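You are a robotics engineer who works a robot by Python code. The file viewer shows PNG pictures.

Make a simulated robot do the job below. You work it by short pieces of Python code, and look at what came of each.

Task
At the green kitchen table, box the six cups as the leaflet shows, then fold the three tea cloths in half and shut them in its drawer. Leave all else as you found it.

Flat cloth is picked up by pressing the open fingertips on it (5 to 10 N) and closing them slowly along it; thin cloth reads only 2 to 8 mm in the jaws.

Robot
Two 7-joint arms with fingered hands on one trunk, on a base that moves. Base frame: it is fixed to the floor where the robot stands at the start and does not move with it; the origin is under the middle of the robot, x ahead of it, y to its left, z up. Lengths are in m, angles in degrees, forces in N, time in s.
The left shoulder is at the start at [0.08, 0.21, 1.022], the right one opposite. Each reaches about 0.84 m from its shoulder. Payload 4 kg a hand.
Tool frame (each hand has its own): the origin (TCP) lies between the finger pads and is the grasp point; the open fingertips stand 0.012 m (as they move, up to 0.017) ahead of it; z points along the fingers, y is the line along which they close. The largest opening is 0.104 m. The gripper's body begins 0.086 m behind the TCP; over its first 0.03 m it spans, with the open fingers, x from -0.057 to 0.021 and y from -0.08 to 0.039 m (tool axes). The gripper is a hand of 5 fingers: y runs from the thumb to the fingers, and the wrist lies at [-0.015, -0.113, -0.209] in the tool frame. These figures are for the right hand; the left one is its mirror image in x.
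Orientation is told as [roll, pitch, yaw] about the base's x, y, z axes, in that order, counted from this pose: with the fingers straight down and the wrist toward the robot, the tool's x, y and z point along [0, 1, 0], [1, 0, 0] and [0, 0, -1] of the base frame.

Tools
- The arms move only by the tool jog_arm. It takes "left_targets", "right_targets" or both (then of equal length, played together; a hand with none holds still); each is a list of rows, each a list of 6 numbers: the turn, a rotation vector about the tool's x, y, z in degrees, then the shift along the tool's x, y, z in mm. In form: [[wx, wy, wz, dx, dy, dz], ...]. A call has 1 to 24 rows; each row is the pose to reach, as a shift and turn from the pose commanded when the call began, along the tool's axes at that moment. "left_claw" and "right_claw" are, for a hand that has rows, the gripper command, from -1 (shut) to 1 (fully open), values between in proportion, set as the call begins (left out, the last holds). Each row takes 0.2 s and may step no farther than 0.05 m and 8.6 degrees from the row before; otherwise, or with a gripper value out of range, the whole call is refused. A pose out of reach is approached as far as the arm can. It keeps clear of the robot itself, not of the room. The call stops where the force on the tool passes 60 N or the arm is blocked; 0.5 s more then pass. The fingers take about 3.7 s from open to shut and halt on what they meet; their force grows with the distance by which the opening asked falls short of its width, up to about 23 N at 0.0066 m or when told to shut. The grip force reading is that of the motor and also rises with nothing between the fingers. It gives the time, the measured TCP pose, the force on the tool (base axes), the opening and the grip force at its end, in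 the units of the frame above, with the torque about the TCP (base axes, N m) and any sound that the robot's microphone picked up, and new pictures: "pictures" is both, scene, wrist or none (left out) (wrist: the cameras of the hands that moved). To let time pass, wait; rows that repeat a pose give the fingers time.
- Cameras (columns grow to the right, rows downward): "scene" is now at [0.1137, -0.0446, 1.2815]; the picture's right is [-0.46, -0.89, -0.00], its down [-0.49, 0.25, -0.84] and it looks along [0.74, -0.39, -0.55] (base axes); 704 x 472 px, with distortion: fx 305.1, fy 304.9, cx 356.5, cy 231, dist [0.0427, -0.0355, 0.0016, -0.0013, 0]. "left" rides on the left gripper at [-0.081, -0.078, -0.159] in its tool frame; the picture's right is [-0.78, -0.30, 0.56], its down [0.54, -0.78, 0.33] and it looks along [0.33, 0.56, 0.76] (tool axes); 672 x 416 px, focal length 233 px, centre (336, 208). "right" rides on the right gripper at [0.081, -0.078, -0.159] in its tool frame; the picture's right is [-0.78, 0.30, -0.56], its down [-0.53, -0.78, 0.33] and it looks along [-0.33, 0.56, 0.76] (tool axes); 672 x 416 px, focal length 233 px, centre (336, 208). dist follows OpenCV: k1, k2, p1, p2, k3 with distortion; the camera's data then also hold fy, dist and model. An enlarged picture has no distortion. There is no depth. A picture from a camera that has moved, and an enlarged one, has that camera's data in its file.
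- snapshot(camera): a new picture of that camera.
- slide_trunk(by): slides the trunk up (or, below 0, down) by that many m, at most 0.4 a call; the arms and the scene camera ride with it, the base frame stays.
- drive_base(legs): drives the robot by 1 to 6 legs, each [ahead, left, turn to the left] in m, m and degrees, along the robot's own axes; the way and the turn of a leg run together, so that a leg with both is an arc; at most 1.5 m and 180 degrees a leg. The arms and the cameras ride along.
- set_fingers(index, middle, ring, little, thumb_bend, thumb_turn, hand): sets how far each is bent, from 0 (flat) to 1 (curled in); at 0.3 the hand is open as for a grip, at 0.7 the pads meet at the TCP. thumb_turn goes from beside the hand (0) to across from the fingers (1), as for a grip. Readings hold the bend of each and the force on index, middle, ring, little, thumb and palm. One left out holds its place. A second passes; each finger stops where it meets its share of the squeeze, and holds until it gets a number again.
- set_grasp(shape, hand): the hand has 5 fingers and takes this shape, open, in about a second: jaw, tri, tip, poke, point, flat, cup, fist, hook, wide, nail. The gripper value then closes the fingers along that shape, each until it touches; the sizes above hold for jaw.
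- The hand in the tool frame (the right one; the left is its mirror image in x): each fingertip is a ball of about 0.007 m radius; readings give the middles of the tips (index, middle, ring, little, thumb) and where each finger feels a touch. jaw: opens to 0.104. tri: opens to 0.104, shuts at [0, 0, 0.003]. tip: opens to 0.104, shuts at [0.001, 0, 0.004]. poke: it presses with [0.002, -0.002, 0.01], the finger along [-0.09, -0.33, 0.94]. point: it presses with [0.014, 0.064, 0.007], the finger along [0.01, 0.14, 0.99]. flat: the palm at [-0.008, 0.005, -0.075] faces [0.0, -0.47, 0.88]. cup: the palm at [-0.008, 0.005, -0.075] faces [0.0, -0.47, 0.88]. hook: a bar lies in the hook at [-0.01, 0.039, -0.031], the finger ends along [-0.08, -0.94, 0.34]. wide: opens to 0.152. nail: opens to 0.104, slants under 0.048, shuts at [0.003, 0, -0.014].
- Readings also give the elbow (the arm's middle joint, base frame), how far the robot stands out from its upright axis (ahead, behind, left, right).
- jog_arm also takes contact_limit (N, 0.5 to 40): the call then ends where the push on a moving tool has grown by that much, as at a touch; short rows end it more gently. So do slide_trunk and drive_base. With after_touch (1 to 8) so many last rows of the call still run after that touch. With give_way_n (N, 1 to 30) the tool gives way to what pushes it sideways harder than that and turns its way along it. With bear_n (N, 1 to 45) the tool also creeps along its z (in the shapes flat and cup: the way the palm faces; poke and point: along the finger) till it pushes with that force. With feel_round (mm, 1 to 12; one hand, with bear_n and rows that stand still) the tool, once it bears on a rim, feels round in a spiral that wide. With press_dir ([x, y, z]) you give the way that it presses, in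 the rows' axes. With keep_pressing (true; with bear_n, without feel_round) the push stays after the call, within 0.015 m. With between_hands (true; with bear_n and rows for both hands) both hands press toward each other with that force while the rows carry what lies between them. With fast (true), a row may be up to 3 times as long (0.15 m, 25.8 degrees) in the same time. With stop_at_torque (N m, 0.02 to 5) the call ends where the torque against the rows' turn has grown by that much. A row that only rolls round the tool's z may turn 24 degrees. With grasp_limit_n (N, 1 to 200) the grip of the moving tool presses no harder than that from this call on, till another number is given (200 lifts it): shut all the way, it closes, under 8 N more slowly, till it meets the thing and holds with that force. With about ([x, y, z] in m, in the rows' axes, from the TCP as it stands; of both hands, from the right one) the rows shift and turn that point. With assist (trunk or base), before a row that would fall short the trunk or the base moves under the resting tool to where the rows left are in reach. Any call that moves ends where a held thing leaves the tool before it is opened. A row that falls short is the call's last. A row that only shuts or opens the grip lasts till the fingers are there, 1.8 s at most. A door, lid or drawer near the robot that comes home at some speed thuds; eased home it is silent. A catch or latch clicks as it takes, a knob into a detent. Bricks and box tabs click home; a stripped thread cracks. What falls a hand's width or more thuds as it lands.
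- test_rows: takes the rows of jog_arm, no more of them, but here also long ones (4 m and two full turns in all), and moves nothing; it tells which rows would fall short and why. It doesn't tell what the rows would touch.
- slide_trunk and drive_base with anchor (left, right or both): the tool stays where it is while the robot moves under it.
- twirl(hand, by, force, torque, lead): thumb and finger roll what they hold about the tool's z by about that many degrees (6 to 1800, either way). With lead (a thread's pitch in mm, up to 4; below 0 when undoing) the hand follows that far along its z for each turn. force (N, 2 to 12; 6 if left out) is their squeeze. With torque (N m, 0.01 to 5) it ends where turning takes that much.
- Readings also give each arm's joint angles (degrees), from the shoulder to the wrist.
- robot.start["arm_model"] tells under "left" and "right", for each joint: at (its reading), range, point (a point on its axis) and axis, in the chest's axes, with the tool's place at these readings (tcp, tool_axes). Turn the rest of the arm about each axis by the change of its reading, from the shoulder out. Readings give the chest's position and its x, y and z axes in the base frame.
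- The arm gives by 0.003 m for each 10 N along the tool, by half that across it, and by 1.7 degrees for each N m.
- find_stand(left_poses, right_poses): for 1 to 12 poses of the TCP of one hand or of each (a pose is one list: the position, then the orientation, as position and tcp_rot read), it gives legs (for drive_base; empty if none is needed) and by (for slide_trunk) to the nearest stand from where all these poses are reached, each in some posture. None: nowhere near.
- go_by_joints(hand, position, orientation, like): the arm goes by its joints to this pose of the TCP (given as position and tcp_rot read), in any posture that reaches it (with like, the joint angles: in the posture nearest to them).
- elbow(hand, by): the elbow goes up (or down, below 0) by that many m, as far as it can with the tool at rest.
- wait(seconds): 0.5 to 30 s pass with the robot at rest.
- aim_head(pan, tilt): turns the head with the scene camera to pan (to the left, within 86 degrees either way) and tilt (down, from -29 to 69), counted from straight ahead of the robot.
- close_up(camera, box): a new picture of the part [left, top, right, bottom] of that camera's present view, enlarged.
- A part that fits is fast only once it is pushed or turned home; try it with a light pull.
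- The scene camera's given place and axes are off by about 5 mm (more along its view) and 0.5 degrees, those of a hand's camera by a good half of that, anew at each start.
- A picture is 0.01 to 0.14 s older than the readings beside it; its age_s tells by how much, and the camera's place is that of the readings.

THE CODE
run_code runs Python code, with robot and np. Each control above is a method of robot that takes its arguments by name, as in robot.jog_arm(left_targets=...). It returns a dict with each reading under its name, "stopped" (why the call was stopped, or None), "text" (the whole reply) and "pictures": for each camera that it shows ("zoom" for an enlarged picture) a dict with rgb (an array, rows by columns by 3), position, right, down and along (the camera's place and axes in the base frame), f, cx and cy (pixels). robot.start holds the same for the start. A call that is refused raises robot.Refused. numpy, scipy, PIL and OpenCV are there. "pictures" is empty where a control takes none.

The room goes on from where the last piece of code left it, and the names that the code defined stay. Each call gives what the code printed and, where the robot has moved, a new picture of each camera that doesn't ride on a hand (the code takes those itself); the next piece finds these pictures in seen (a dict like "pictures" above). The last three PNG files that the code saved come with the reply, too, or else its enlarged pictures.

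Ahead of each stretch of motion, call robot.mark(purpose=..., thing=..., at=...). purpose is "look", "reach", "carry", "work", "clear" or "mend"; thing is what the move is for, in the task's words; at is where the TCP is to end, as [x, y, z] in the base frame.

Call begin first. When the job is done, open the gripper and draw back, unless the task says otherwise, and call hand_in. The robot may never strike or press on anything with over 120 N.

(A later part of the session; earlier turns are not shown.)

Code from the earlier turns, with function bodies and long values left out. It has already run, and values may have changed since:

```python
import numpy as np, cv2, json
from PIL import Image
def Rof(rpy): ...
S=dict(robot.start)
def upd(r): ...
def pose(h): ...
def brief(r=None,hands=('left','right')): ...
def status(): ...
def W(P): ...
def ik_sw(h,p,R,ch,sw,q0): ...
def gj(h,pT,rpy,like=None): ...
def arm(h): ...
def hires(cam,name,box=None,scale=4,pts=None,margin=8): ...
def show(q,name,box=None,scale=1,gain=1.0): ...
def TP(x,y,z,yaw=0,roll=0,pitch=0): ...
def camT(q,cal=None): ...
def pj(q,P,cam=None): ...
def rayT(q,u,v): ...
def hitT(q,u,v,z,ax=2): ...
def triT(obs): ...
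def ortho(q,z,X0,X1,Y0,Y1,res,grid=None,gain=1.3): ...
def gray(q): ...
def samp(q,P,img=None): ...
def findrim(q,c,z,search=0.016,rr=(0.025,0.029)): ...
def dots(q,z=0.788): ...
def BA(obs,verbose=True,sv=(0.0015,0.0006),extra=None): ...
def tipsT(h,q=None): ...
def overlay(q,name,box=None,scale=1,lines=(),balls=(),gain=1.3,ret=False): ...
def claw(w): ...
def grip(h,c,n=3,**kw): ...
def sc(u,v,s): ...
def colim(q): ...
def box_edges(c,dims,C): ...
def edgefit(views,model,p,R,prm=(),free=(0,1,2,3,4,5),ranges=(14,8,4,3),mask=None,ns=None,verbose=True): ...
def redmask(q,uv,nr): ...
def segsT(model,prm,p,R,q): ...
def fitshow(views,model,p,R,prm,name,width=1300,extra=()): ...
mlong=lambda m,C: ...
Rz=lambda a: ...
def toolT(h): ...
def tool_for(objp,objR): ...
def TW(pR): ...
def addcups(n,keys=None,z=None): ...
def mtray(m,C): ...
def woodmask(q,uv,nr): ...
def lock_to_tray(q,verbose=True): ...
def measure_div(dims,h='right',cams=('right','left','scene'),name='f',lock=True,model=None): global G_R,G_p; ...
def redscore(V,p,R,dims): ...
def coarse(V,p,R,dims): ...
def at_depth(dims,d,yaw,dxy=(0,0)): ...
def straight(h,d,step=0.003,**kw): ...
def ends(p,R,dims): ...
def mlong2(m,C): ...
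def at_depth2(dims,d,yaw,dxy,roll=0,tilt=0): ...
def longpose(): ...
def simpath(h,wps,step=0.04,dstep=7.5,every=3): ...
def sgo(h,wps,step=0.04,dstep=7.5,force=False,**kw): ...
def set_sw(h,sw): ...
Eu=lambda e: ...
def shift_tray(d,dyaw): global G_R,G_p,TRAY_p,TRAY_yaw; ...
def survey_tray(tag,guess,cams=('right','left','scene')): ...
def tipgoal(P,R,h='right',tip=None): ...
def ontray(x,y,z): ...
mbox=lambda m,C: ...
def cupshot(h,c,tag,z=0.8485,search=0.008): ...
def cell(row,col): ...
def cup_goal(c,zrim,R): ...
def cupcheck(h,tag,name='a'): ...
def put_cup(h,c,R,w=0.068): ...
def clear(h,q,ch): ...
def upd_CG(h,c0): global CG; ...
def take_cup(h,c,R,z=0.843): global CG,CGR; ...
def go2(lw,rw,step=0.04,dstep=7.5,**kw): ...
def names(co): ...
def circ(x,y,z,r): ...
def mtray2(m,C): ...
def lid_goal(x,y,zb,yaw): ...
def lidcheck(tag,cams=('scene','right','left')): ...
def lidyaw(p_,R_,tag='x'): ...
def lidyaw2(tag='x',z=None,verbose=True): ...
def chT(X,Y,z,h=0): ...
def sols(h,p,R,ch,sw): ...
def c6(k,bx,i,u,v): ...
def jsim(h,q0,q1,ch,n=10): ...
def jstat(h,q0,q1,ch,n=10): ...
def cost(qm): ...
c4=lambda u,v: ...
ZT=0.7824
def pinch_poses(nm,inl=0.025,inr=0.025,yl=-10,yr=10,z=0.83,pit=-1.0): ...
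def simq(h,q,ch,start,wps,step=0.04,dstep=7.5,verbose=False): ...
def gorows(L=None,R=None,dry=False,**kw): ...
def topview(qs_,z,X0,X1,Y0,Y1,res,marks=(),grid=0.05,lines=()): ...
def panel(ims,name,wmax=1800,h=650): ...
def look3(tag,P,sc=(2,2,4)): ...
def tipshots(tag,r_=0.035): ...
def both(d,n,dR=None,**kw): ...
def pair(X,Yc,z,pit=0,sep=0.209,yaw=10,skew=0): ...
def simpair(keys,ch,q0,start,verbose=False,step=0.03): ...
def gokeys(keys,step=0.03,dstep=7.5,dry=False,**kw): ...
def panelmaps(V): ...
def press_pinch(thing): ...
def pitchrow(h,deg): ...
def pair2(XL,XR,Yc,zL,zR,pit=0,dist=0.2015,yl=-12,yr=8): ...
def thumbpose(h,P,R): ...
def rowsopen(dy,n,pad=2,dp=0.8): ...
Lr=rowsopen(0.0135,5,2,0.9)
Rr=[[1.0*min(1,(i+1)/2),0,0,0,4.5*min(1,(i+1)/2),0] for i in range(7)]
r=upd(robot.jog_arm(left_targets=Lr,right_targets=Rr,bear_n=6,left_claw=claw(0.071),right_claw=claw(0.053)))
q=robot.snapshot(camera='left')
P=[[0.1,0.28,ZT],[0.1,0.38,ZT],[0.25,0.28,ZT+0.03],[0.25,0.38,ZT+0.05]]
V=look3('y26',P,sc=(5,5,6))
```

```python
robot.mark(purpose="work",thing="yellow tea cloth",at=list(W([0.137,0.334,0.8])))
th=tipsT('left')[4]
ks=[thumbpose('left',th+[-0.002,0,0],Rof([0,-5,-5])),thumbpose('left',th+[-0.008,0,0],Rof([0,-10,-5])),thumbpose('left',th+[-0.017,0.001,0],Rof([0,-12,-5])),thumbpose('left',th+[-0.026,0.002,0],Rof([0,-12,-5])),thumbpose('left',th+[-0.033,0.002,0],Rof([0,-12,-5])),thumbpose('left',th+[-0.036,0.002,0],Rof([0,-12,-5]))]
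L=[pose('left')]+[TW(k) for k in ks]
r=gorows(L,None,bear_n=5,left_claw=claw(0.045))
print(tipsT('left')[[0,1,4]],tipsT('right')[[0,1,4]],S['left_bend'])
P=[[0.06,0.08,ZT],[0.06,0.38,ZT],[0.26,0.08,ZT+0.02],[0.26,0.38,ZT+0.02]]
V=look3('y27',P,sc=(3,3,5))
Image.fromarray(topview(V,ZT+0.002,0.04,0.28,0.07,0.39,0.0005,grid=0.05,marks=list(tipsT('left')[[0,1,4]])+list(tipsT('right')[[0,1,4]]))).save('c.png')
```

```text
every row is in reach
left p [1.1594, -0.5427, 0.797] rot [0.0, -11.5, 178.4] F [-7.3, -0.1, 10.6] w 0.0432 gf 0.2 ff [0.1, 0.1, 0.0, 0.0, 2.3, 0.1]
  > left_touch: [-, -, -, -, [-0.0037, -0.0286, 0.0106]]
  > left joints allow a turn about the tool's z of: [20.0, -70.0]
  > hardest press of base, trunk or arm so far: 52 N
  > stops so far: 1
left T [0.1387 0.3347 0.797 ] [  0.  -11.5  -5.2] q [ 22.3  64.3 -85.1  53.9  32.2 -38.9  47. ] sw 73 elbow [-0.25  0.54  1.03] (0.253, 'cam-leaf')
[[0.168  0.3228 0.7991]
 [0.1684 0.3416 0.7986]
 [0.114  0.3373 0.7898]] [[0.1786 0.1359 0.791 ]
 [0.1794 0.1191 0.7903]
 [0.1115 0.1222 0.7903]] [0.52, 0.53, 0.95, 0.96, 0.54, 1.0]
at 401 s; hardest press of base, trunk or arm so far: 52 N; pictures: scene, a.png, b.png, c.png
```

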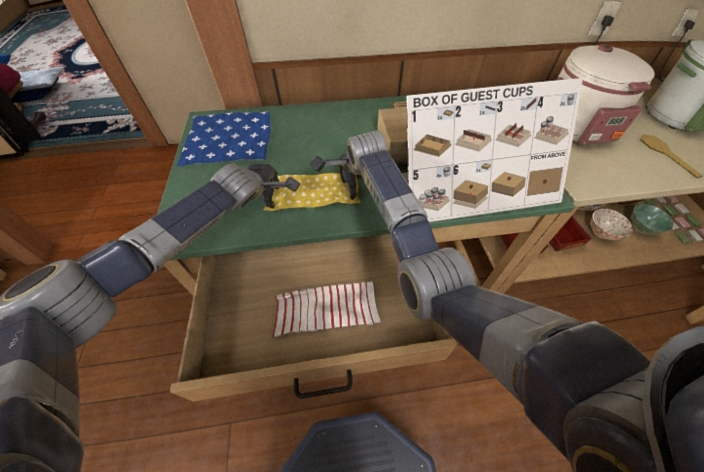

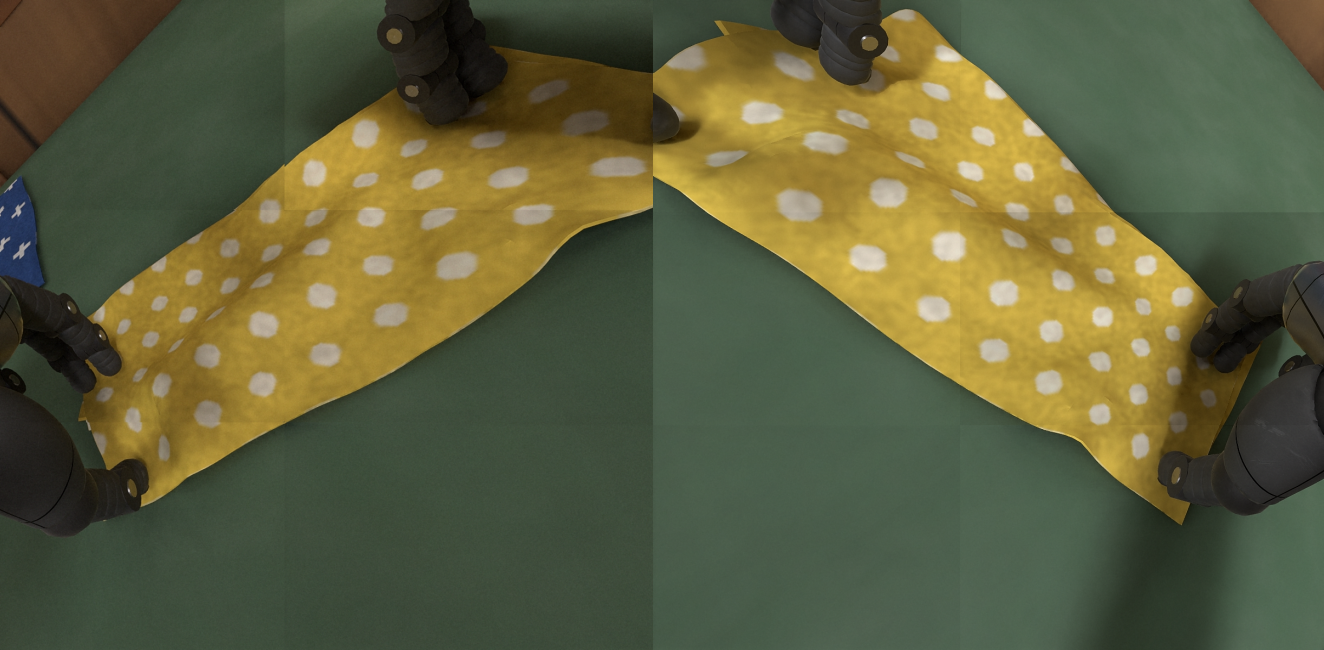

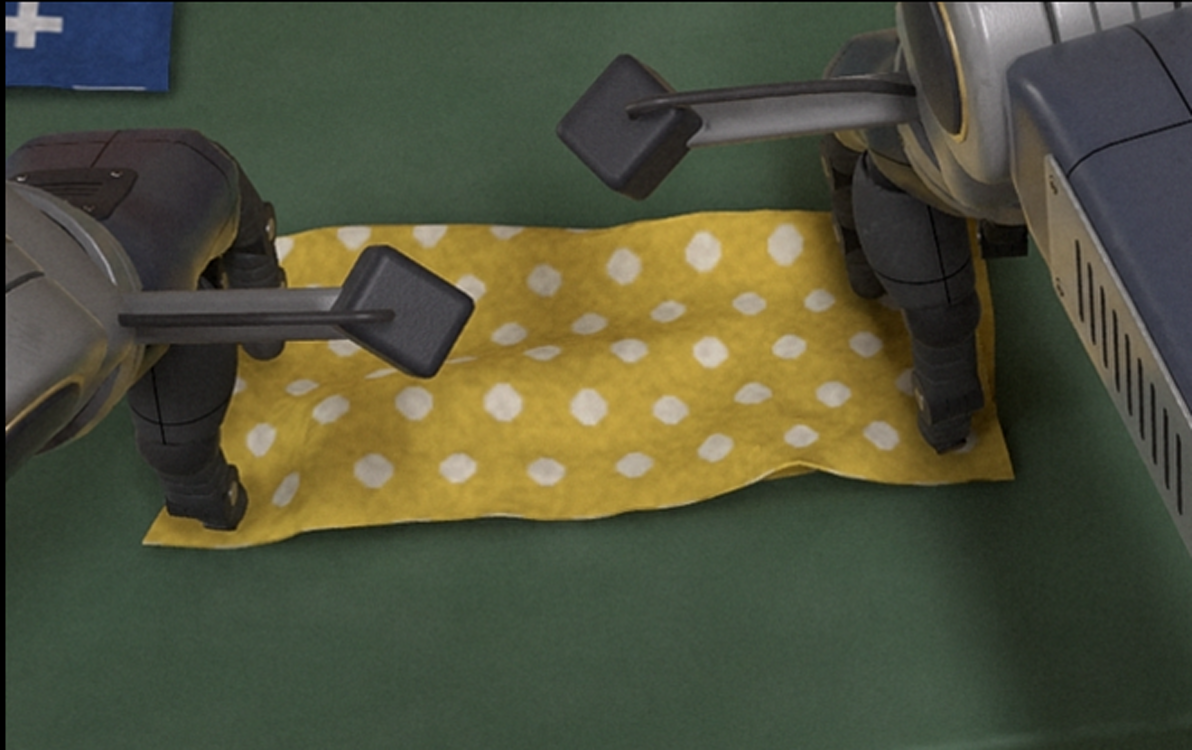

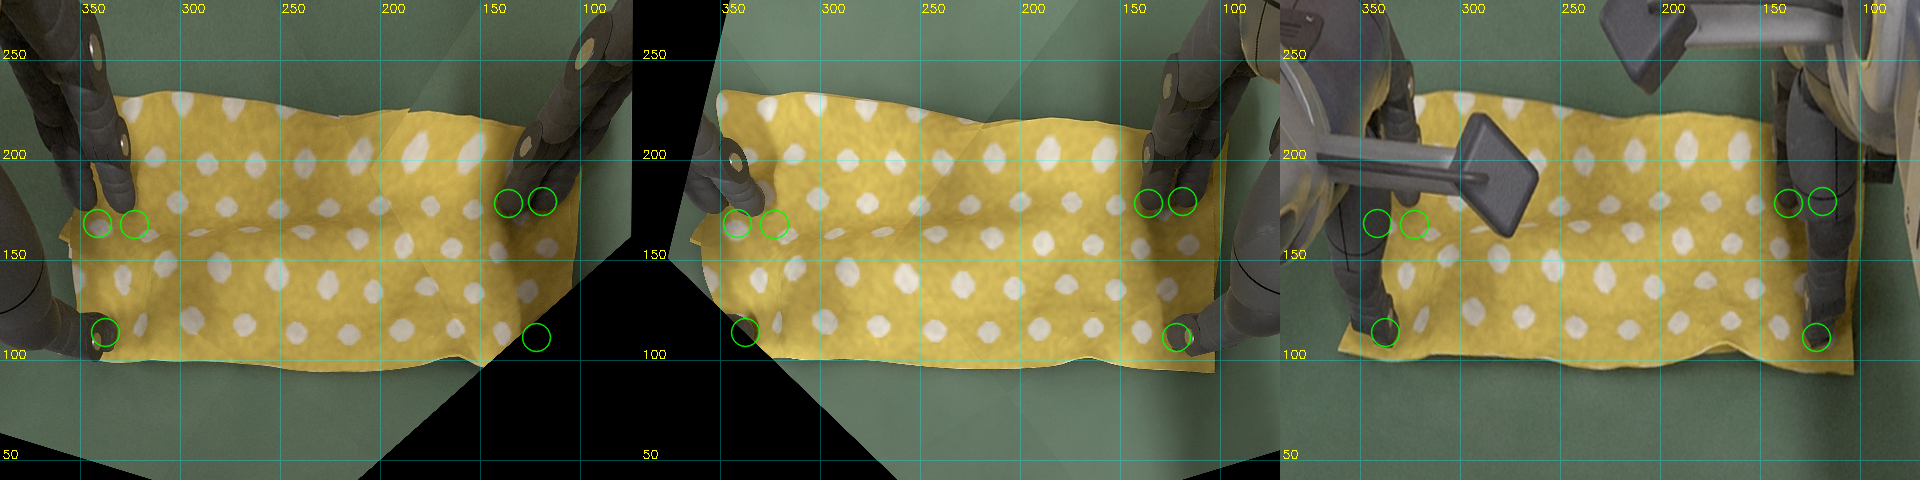

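```python
P=[[0.11,0.32,ZT],[0.11,0.38,ZT],[0.24,0.32,ZT+0.02],[0.24,0.38,ZT+0.02]]
V=look3('y27',P,sc=(6,6,6))
```

```text
at 401 s; hardest press of base, trunk or arm so far: 52 N; pictures: a.png, b.png
```

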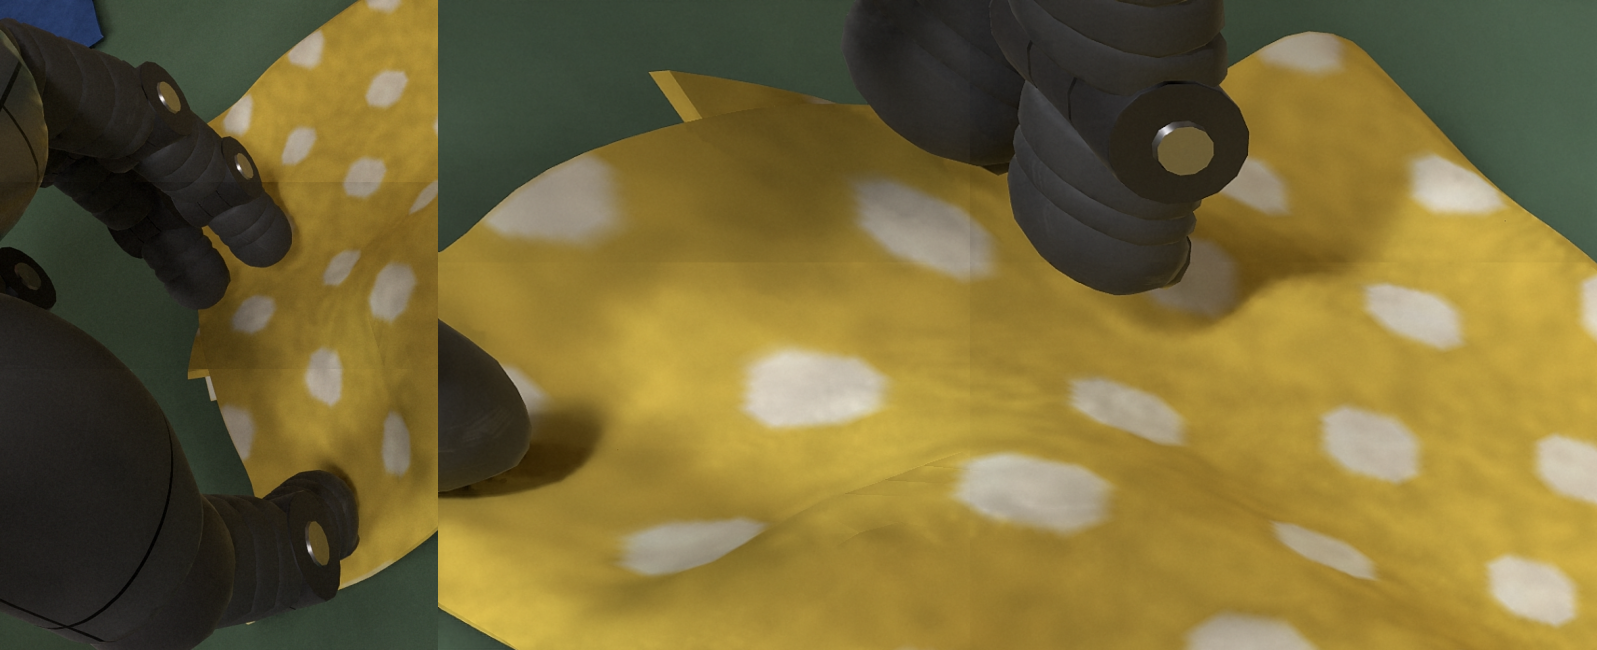

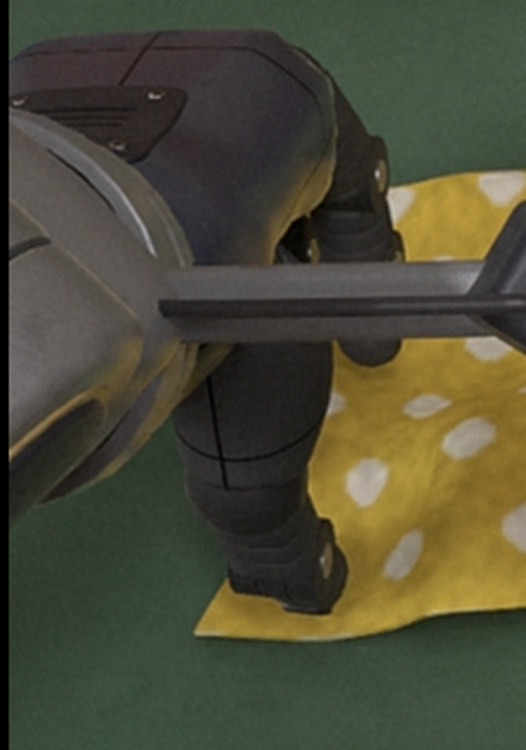

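```python
robot.mark(purpose="reach",thing="yellow tea cloth",at=list(W([0.199,0.122,0.80])))
keys=[((np.array([0.139,0.3347,0.815]),Rof([0,-9,-6])),(np.array([0.145,0.125,0.812]),Rof([0,0,5]))),
      ((np.array([0.158,0.327,0.832]),Rof([0,0,-12])),(np.array([0.139,0.122,0.832]),Rof([0,0,5])))]
r=gokeys(keys,step=0.02,dstep=6,left_claw=claw(0.05),right_claw=claw(0.05))
r=upd(robot.drive_base(legs=[[0.062,0,0]])); brief(r); status(); arm('left'); arm('right')
P=[[0.06,0.08,ZT],[0.06,0.38,ZT],[0.28,0.08,ZT+0.02],[0.28,0.38,ZT+0.02]]
V=look3('y28',P,sc=(3,3,5))
Image.fromarray(np.vstack([topview(V,z,0.06,0.28,0.07,0.39,0.0005,grid=0.05,marks=list(tipsT('left')[[0,1,4]])+list(tipsT('right')[[0,1,4]])) for z in(ZT+0.002,ZT+0.012)])).save('c.png')
```

```text
left {'clear': (0.249, 'cam-leaf'), 'err': 0.0, 'margin': 33, 'j6': 42, 'jump': 14, 'sw': 76, 'n': 3, 'ok': True}
right {'clear': (0.065, 'hand-leaf'), 'err': 0.0, 'margin': 35, 'j6': 57, 'jump': 5, 'sw': -2, 'n': 2, 'ok': True}
every row is in reach
STOPPED: stopped in row 3 (right hand): the held thing left the tool; the commanded pose is now the measured one
left p [1.1441, -0.5366, 0.8222] rot [0.4, -0.5, 172.6] F [0.7, -0.6, 0.2] w 0.0533 gf 0.1 ff [0.1, 0.0, 0.1, 0.0, 0.0, 0.0]
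right p [1.1448, -0.3301, 0.8245] rot [-0.2, 0.4, -171.6] F [1.0, -0.7, -1.4] w 0.047 gf 0.1 ff [0.1, 0.0, 0.0, 0.1, 0.0, 0.1]
  > left joints allow a turn about the tool's z of: [40.0, -60.0]
  > right joints allow a turn about the tool's z of: [50.0, -50.0]
  > hardest press of base, trunk or arm so far: 52 N
  > stops so far: 1
  > stopped in row 3 (right hand): the held thing left the tool; the commanded pose is now the measured one
left T [0.1535 0.3277 0.8222] [  0.4  -0.5 -11. ] q [ 14.   72.1 -80.   39.2  58.6 -46.2  19.7] sw 74 elbow [-0.22  0.51  1.07] (0.249, 'cam-leaf')
right T [0.14   0.1216 0.8245] [-0.2  0.4  4.8] q [-11.5  55.8   1.8  42.   -5.3 -61.2   5.8] sw -1 elbow [-0.26  0.05  0.98] (0.066, 'hand-leaf')
left p [1.0819, -0.5397, 0.8225] rot [0.3, -0.4, 172.5] F [-0.2, -1.0, -0.4] w 0.0504 gf 0.0 ff [0.0, 0.0, 0.1, 0.0, 0.0, 0.0]
right p [1.0824, -0.3333, 0.8256] rot [-0.2, 0.4, -171.6] F [-0.1, -0.6, 0.6] w 0.048 gf 0.1 ff [0.1, 0.0, 0.1, 0.1, 0.1, 0.1]
  > hardest press of base, trunk or arm so far: 52 N
  > stops so far: 1
t 403.6 base [1.8029, -0.38, -177.0] out [0.8, 0.27, 0.37, 0.29] chest [1.7976, -0.3791, 1.162] trunk [-0.537, 0.303] head [-8.1, 52.0]
left T [0.2158 0.3269 0.8225] [  0.3  -0.4 -11.1] q [ 14.1  72.1 -79.9  39.3  58.6 -46.4  19.7] sw 74 elbow [-0.16  0.51  1.07] (0.241, 'cam-leaf')
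right T [0.2025 0.121  0.8256] [-0.2  0.4  4.8] q [-11.5  55.8   1.8  42.1  -5.2 -61.3   5.8] sw -1 elbow [-0.2   0.05  0.98] (0.062, 'wrist-leaf')
at 404 s; hardest press of base, trunk or arm so far: 52 N; pictures: scene, a.png, b.png, c.png
```

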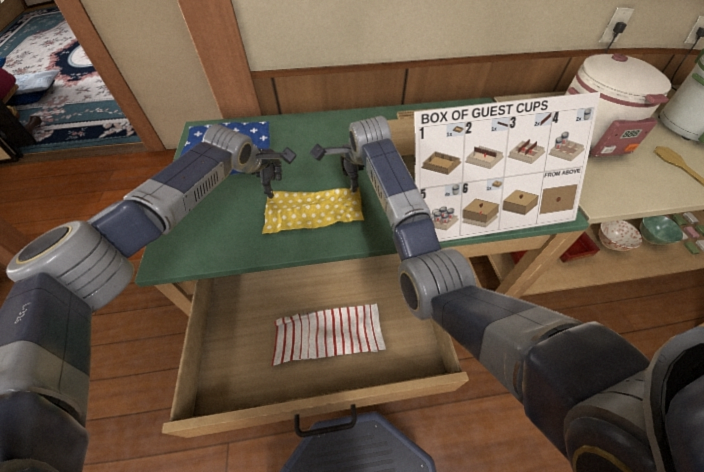

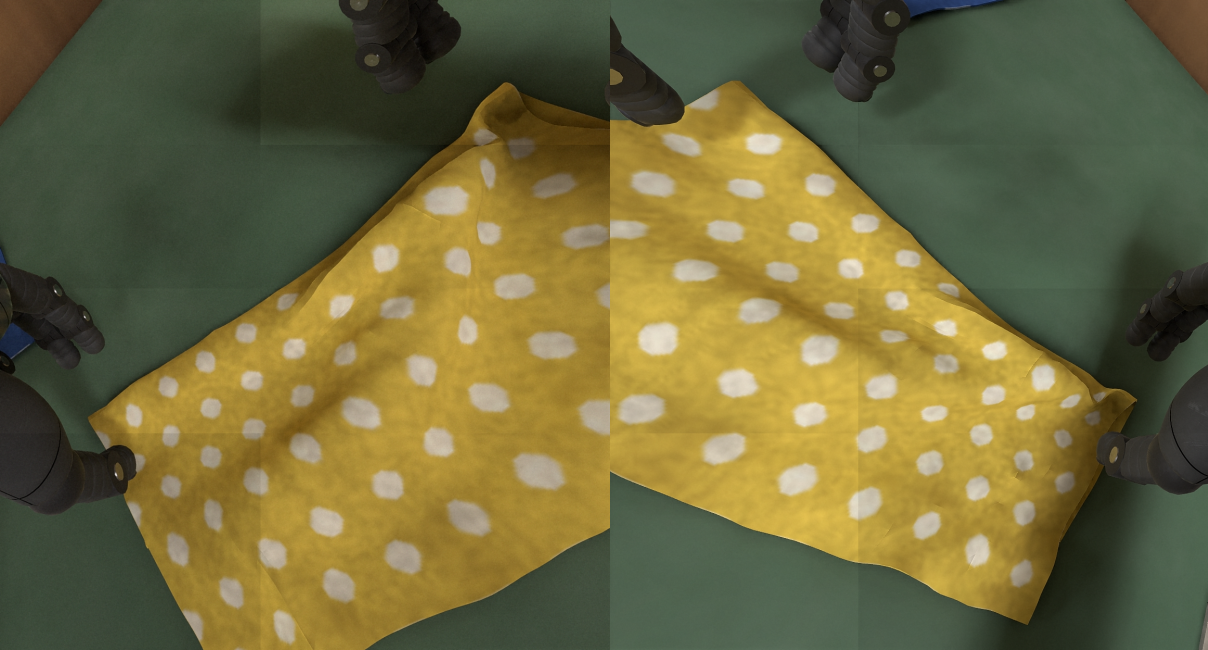

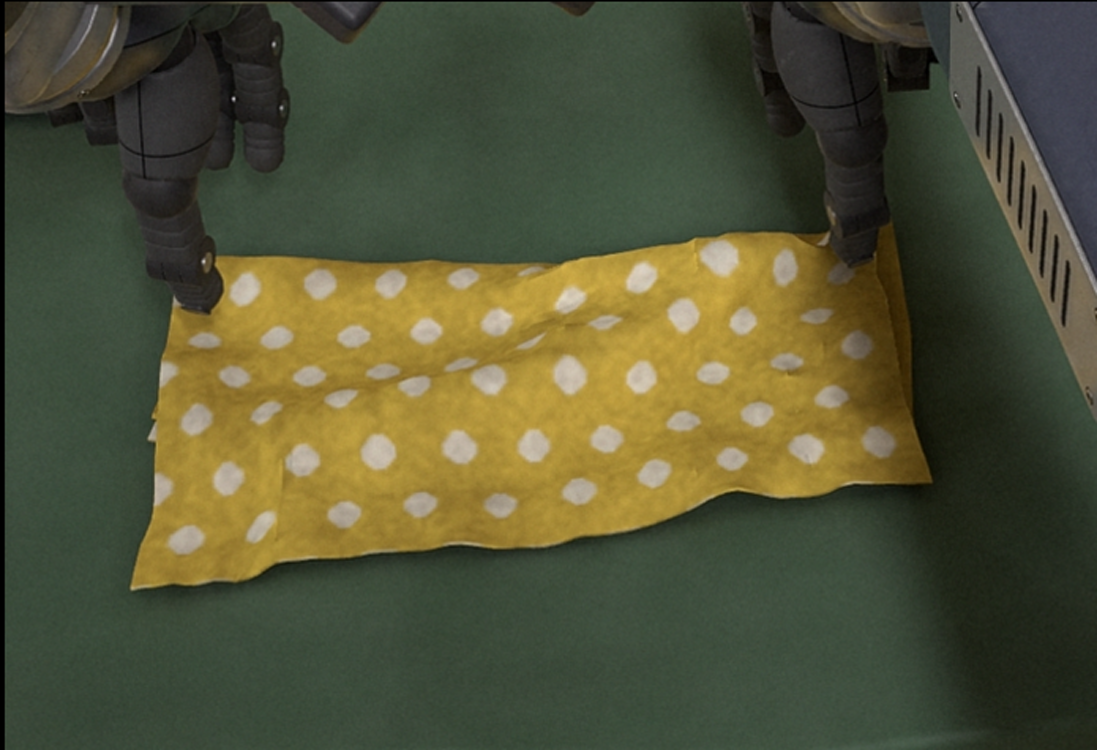

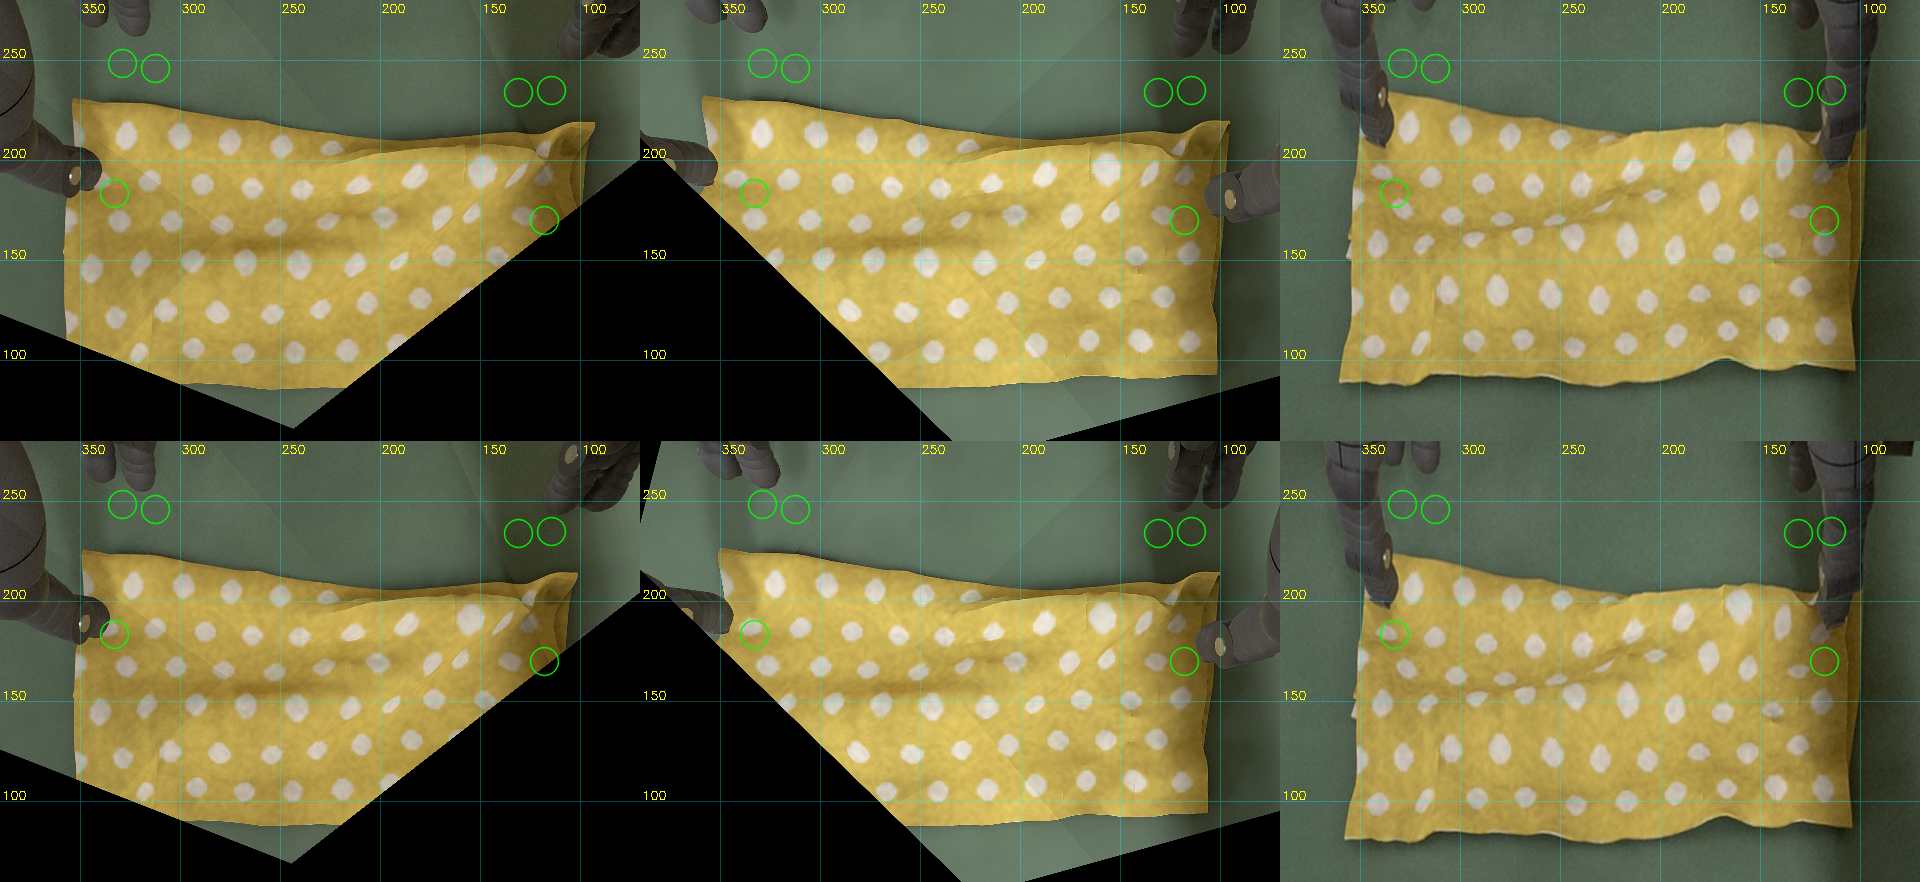

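```python
keys=[((np.array([0.214,0.3265,0.799]),Rof([0,0.4,-11])),(np.array([0.200,0.1225,0.799]),Rof([0,0.4,5])))]
r=gokeys(keys,step=0.012,dstep=6)
press_pinch("yellow tea cloth")
P=[[0.06,0.08,ZT],[0.06,0.38,ZT],[0.26,0.08,ZT+0.03],[0.26,0.38,ZT+0.03]]
V=look3('y29',P,sc=(3,3,5))
Image.fromarray(topview(V,ZT+0.002,0.06,0.28,0.07,0.39,0.0005,grid=0.05,marks=list(tipsT('left')[[0,1,4]])+list(tipsT('right')[[0,1,4]]))).save('c.png')
```

```text
left {'clear': (0.239, 'cam-leaf'), 'err': 0.0, 'margin': 33, 'j6': 44, 'jump': 2, 'sw': 74, 'n': 2, 'ok': True}
right {'clear': (0.055, 'wrist-leaf'), 'err': 0.0, 'margin': 37, 'j6': 57, 'jump': 1, 'sw': -2, 'n': 3, 'ok': True}
every row is in reach
left p [1.0833, -0.5386, 0.7981] rot [0.2, 0.2, 172.5] F [-1.1, -0.5, -0.2] w 0.0504 gf 0.0 ff [0.0, 0.1, 0.1, 0.0, 0.0, 0.0]
right p [1.0848, -0.3342, 0.7989] rot [-0.2, 0.4, -171.6] F [0.2, 0.8, 1.1] w 0.048 gf 0.1 ff [0.0, 0.0, 0.0, 0.0, 0.0, 0.0]
  > left joints allow a turn about the tool's z of: [30.0, -50.0]
  > right joints allow a turn about the tool's z of: [50.0, -40.0]
  > hardest press of base, trunk or arm so far: 52 N
  > stops so far: 1
left T [0.2144 0.3259 0.7981] [  0.2   0.2 -11.1] q [ 12.4  70.  -79.4  35.9  58.6 -44.2  18.2] sw 74 elbow [-0.16  0.5   1.06] (0.239, 'cam-leaf')
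right T [0.2002 0.122  0.7989] [-0.2  0.4  4.8] q [-11.6  54.2   1.7  39.9  -5.4 -57.5   6.3] sw -1 elbow [-0.21  0.05  0.97] (0.058, 'wrist-leaf')
left p [1.0836, -0.5392, 0.7932] rot [0.2, 0.4, 172.5] F [-0.4, 0.7, 6.6] w 0.0509 gf 0.1 ff [0.1, 0.0, 0.1, 0.0, 0.0, 0.1]
right p [1.0852, -0.3345, 0.7932] rot [-0.2, 0.5, -171.6] F [-0.6, 0.4, 6.9] w 0.0494 gf 0.0 ff [0.0, 0.0, 0.0, 0.0, 0.1, 0.0]
  > left_mean force: [-0.5, 0.42, 4.22]
  > left_still pressing with: 7
  > right_mean force: [-0.53, 0.23, 3.5]
  > right_still pressing with: 7
  > left joints allow a turn about the tool's z of: [30.0, -50.0]
  > right joints allow a turn about the tool's z of: [50.0, -40.0]
  > hardest press of base, trunk or arm so far: 52 N
  > stops so far: 1
left T [0.2141 0.3265 0.7932] [  0.2   0.4 -11.1] q [ 11.5  69.6 -78.9  34.   59.  -43.6  17. ] sw 73 elbow [-0.16  0.49  1.05] (0.24, 'cam-leaf')
right T [0.1998 0.1223 0.7932] [-0.2  0.5  4.8] q [-11.6  54.3   1.7  38.4  -5.4 -56.2   6.5] sw -1 elbow [-0.21  0.05  0.97] (0.057, 'wrist-leaf')
[[0.244  0.3119 0.7891]
 [0.2468 0.3287 0.7882]
 [0.1816 0.3328 0.7907]] [[0.2314 0.1326 0.7889]
 [0.2324 0.1157 0.7881]
 [0.1671 0.1194 0.7908]]
left p [1.0849, -0.5393, 0.7923] rot [0.2, 0.4, 172.5] F [3.4, 1.4, 7.2] w 0.0036 gf 14.9 ff [0.0, 0.0, 0.0, 0.1, 0.1, 0.1]
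right p [1.0865, -0.3343, 0.7932] rot [-0.3, 0.5, -171.6] F [3.6, 1.1, 7.2] w 0.0024 gf 15.0 ff [0.0, 0.0, 0.0, 0.0, 0.1, 0.0]
  > left_mean force: [3.15, 1.36, 6.8]
  > right_mean force: [3.3, 0.65, 7.07]
  > left joints allow a turn about the tool's z of: [30.0, -50.0]
  > right joints allow a turn about the tool's z of: [50.0, -40.0]
  > hardest press of base, trunk or arm so far: 52 N
  > stops so far: 1
left T [0.2128 0.3267 0.7923] [  0.2   0.4 -11.1] q [ 11.5  69.5 -78.9  33.8  59.  -43.4  16.8] sw 73 elbow [-0.16  0.49  1.05] (0.241, 'cam-leaf')
right T [0.1985 0.1222 0.7932] [-0.3  0.5  4.8] q [-11.6  54.4   1.7  38.1  -5.5 -56.2   6.5] sw -1 elbow [-0.21  0.05  0.97] (0.057, 'wrist-leaf')
[[0.208  0.3217 0.7899]
 [0.211  0.3391 0.79  ]
 [0.1954 0.3307 0.791 ]] [[0.1946 0.1309 0.7908]
 [0.1945 0.1114 0.792 ]
 [0.1782 0.1221 0.7918]]
at 410 s; hardest press of base, trunk or arm so far: 52 N; pictures: scene, a.png, b.png, c.png
```

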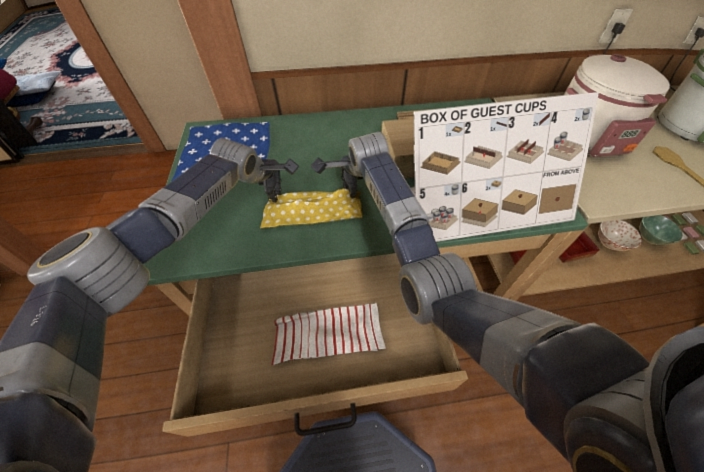

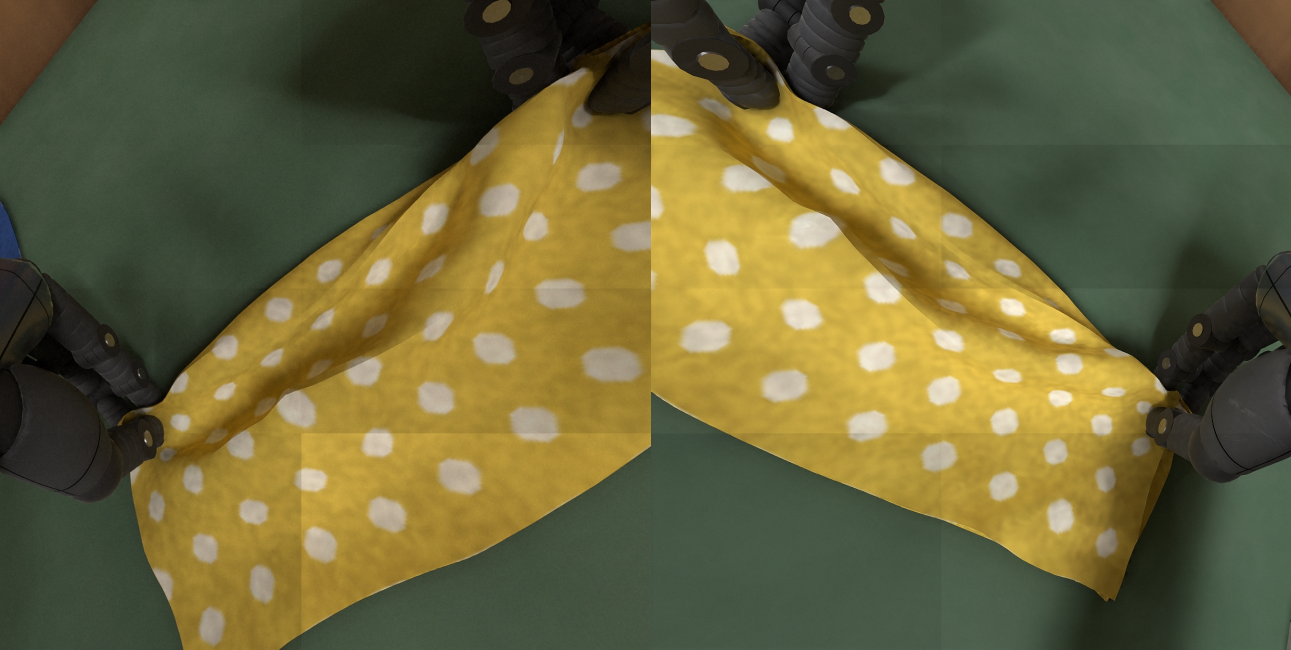

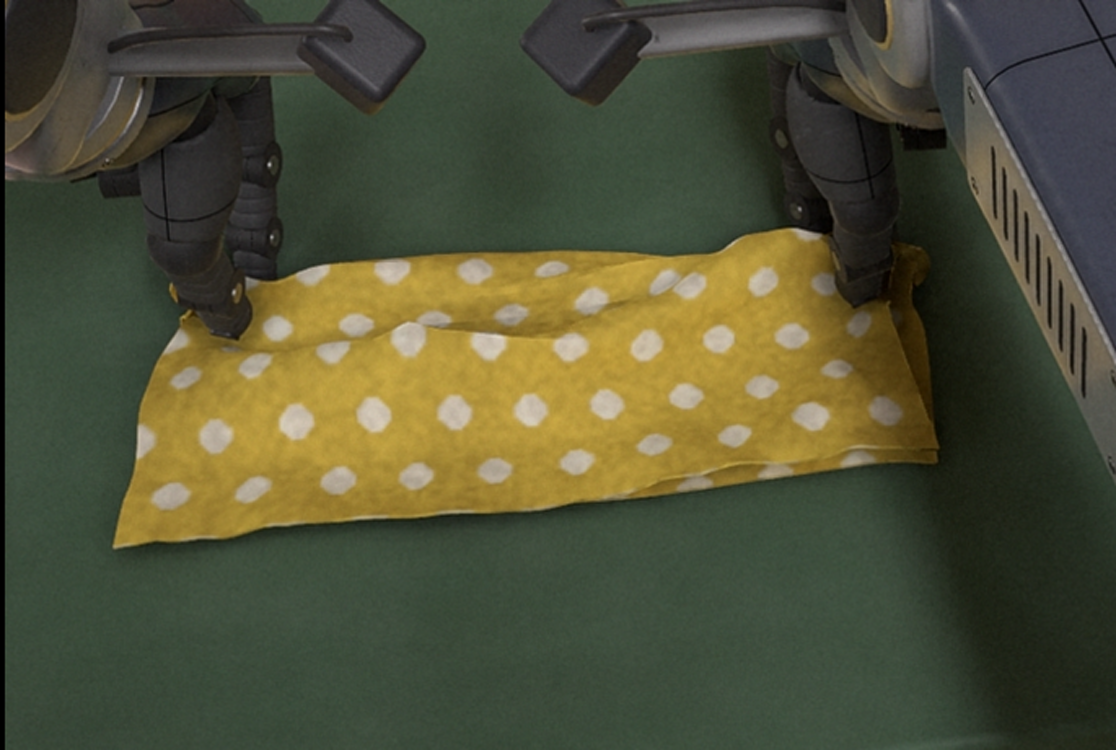

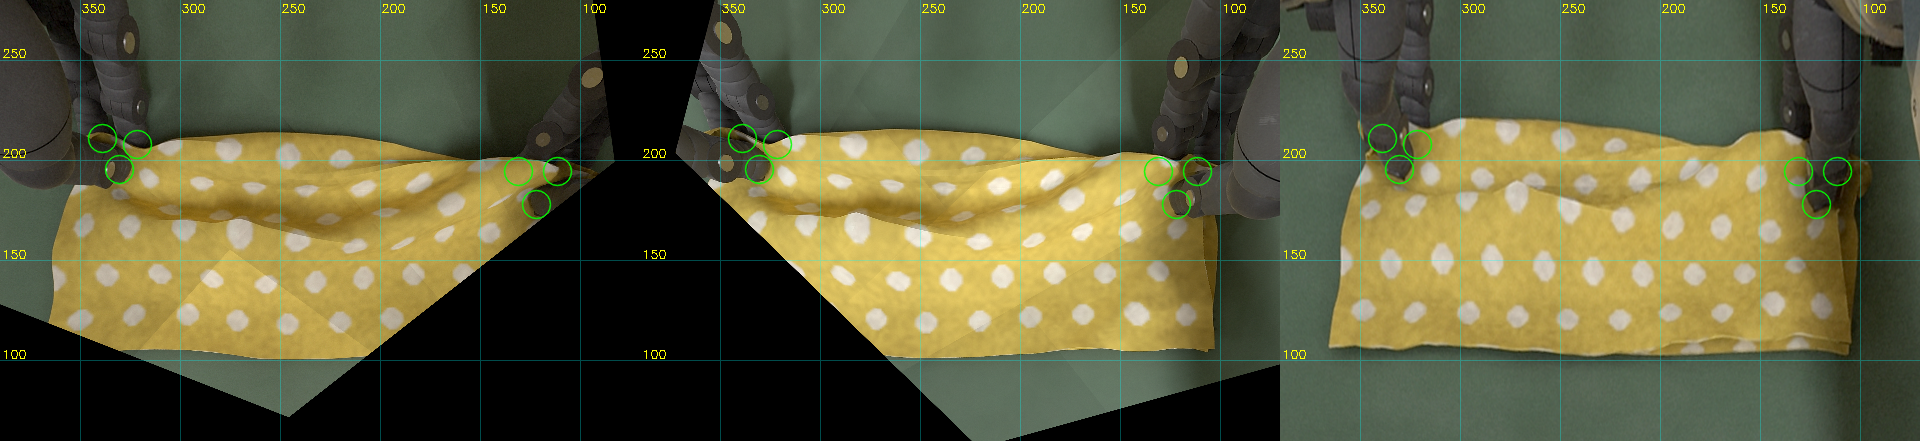

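```python
robot.mark(purpose="carry",thing="yellow tea cloth",at=list(W([-0.09,0.124,0.685])))
DY=0.2055
keys=[((np.array([0.2125,0.3267,0.802]),Rof([0,0.4,-11])),(np.array([0.1985,0.1222,0.803]),Rof([0,0.4,5]))),
      ((np.array([0.208,0.3267,0.817]),Rof([0,0.4,-11])),(np.array([0.196,0.1222,0.818]),Rof([0,0.4,5]))),
      pair2(0.185,0.177,0.2245,0.86,0.86,0,DY,-11,6),pair2(0.15,0.148,0.2245,0.895,0.895,0,DY,-10,7),pair2(0.135,0.135,0.2245,0.925,0.925,0,DY,-10,8)]
r=gokeys(keys,step=0.02,dstep=6)
P=[[0.06,0.07,ZT],[0.06,0.38,ZT],[0.2,0.07,0.93],[0.2,0.38,0.93],[0.1,0.07,0.93],[0.1,0.38,0.93]]
V=look3('y30',P,sc=(2,2,5))
```

```text
left {'clear': (0.239, 'cam-leaf'), 'err': 0.0, 'margin': 35, 'j6': 46, 'jump': 6, 'sw': 74, 'n': 8, 'ok': True}
right {'clear': (0.059, 'wrist-leaf'), 'err': 0.0, 'margin': 31, 'j6': 59, 'jump': 5, 'sw': -1, 'n': 8, 'ok': True}
every row is in reach
left p [1.1618, -0.536, 0.9208] rot [-0.3, 0.0, 173.5] F [0.8, 1.0, 0.3] w 0.0031 gf 14.9 ff [0.0, 0.0, 0.0, 0.0, 0.0, 0.0]
right p [1.1489, -0.3294, 0.921] rot [0.3, -0.2, -168.2] F [-0.6, -0.7, -0.7] w 0.0017 gf 15.1 ff [0.1, 0.0, 0.0, 0.1, 0.0, 0.1]
  > left joints allow a turn about the tool's z of: [80.0, -100.0]
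  > right joints allow a turn about the tool's z of: [90.0, -90.0]
  > hardest press of base, trunk or arm so far: 52 N
  > stops so far: 1
left T [0.1358 0.3282 0.9208] [ -0.3   0.  -10.1] q [ 28.8  77.1 -78.6  72.8  53.8 -65.4  35.3] sw 73 elbow [-0.18  0.58  1.09] (0.271, 'cam-leaf')
right T [0.1359 0.1212 0.921 ] [ 0.3 -0.2  8.2] q [-12.3  50.7   1.7  71.1  -2.5 -84.5   1.7] sw -1 elbow [-0.22  0.05  0.96] (0.067, 'hand-leaf')
at 414 s; hardest press of base, trunk or arm so far: 52 N; pictures: scene, a.png, b.png
```

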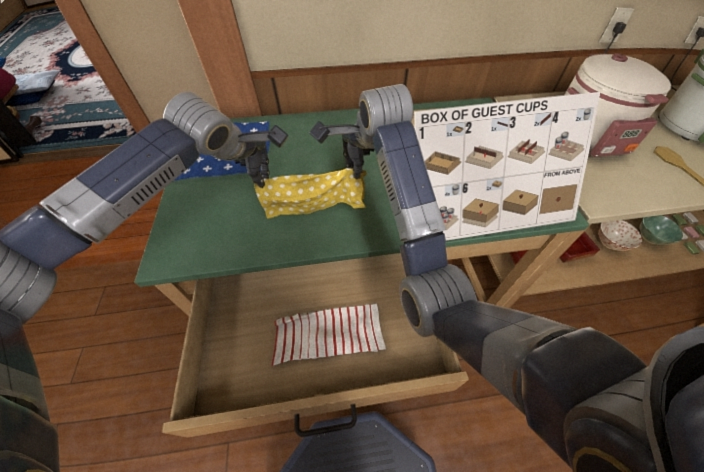

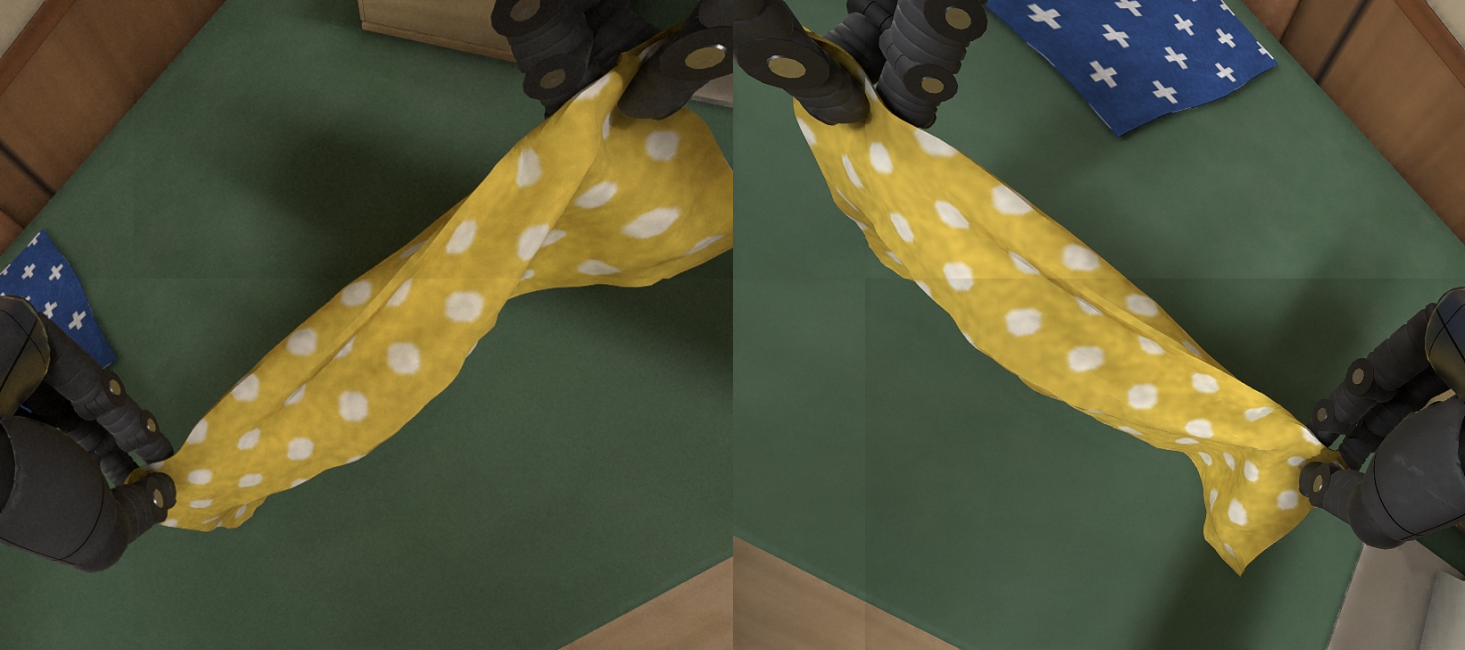

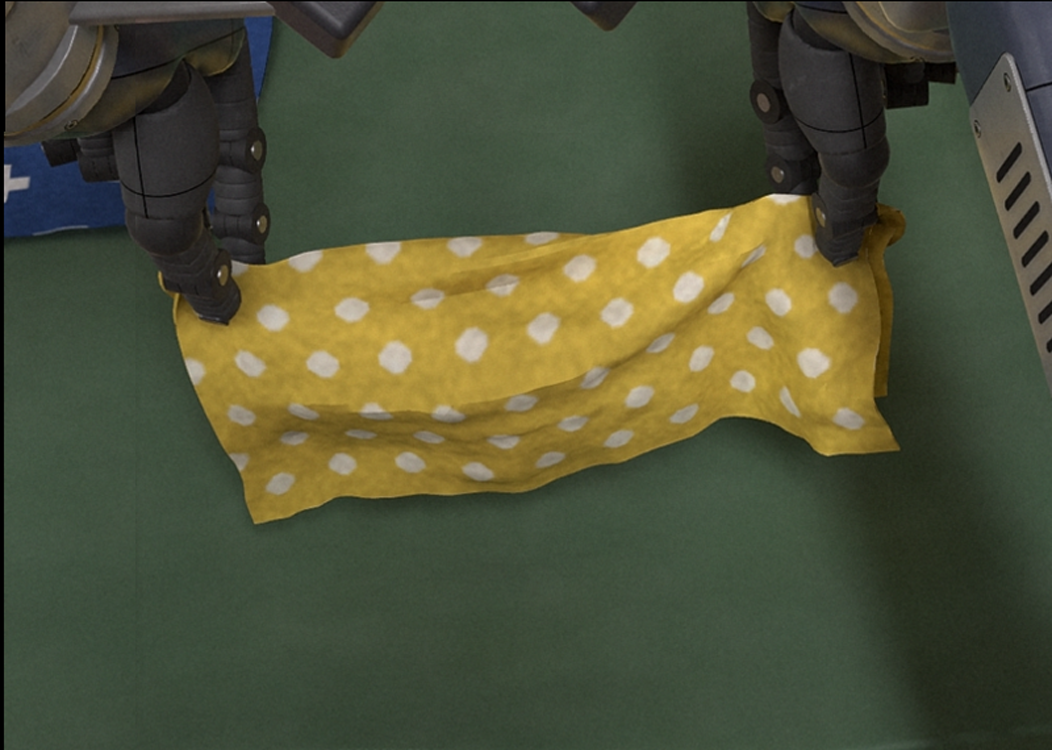

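```python
P=[[-0.22,0.07,0.662],[-0.22,0.38,0.662],[-0.05,0.07,0.662],[-0.05,0.38,0.662]]
q=hires('scene','sceneR',pts=P,scale=6)
Image.fromarray(q['rgb']).save('a.png')
Image.fromarray(topview([q],0.666,-0.28,0.0,-0.03,0.52,0.0005)).save('b.png')
```

```text
at 414 s; hardest press of base, trunk or arm so far: 52 N; pictures: a.png, b.png
```

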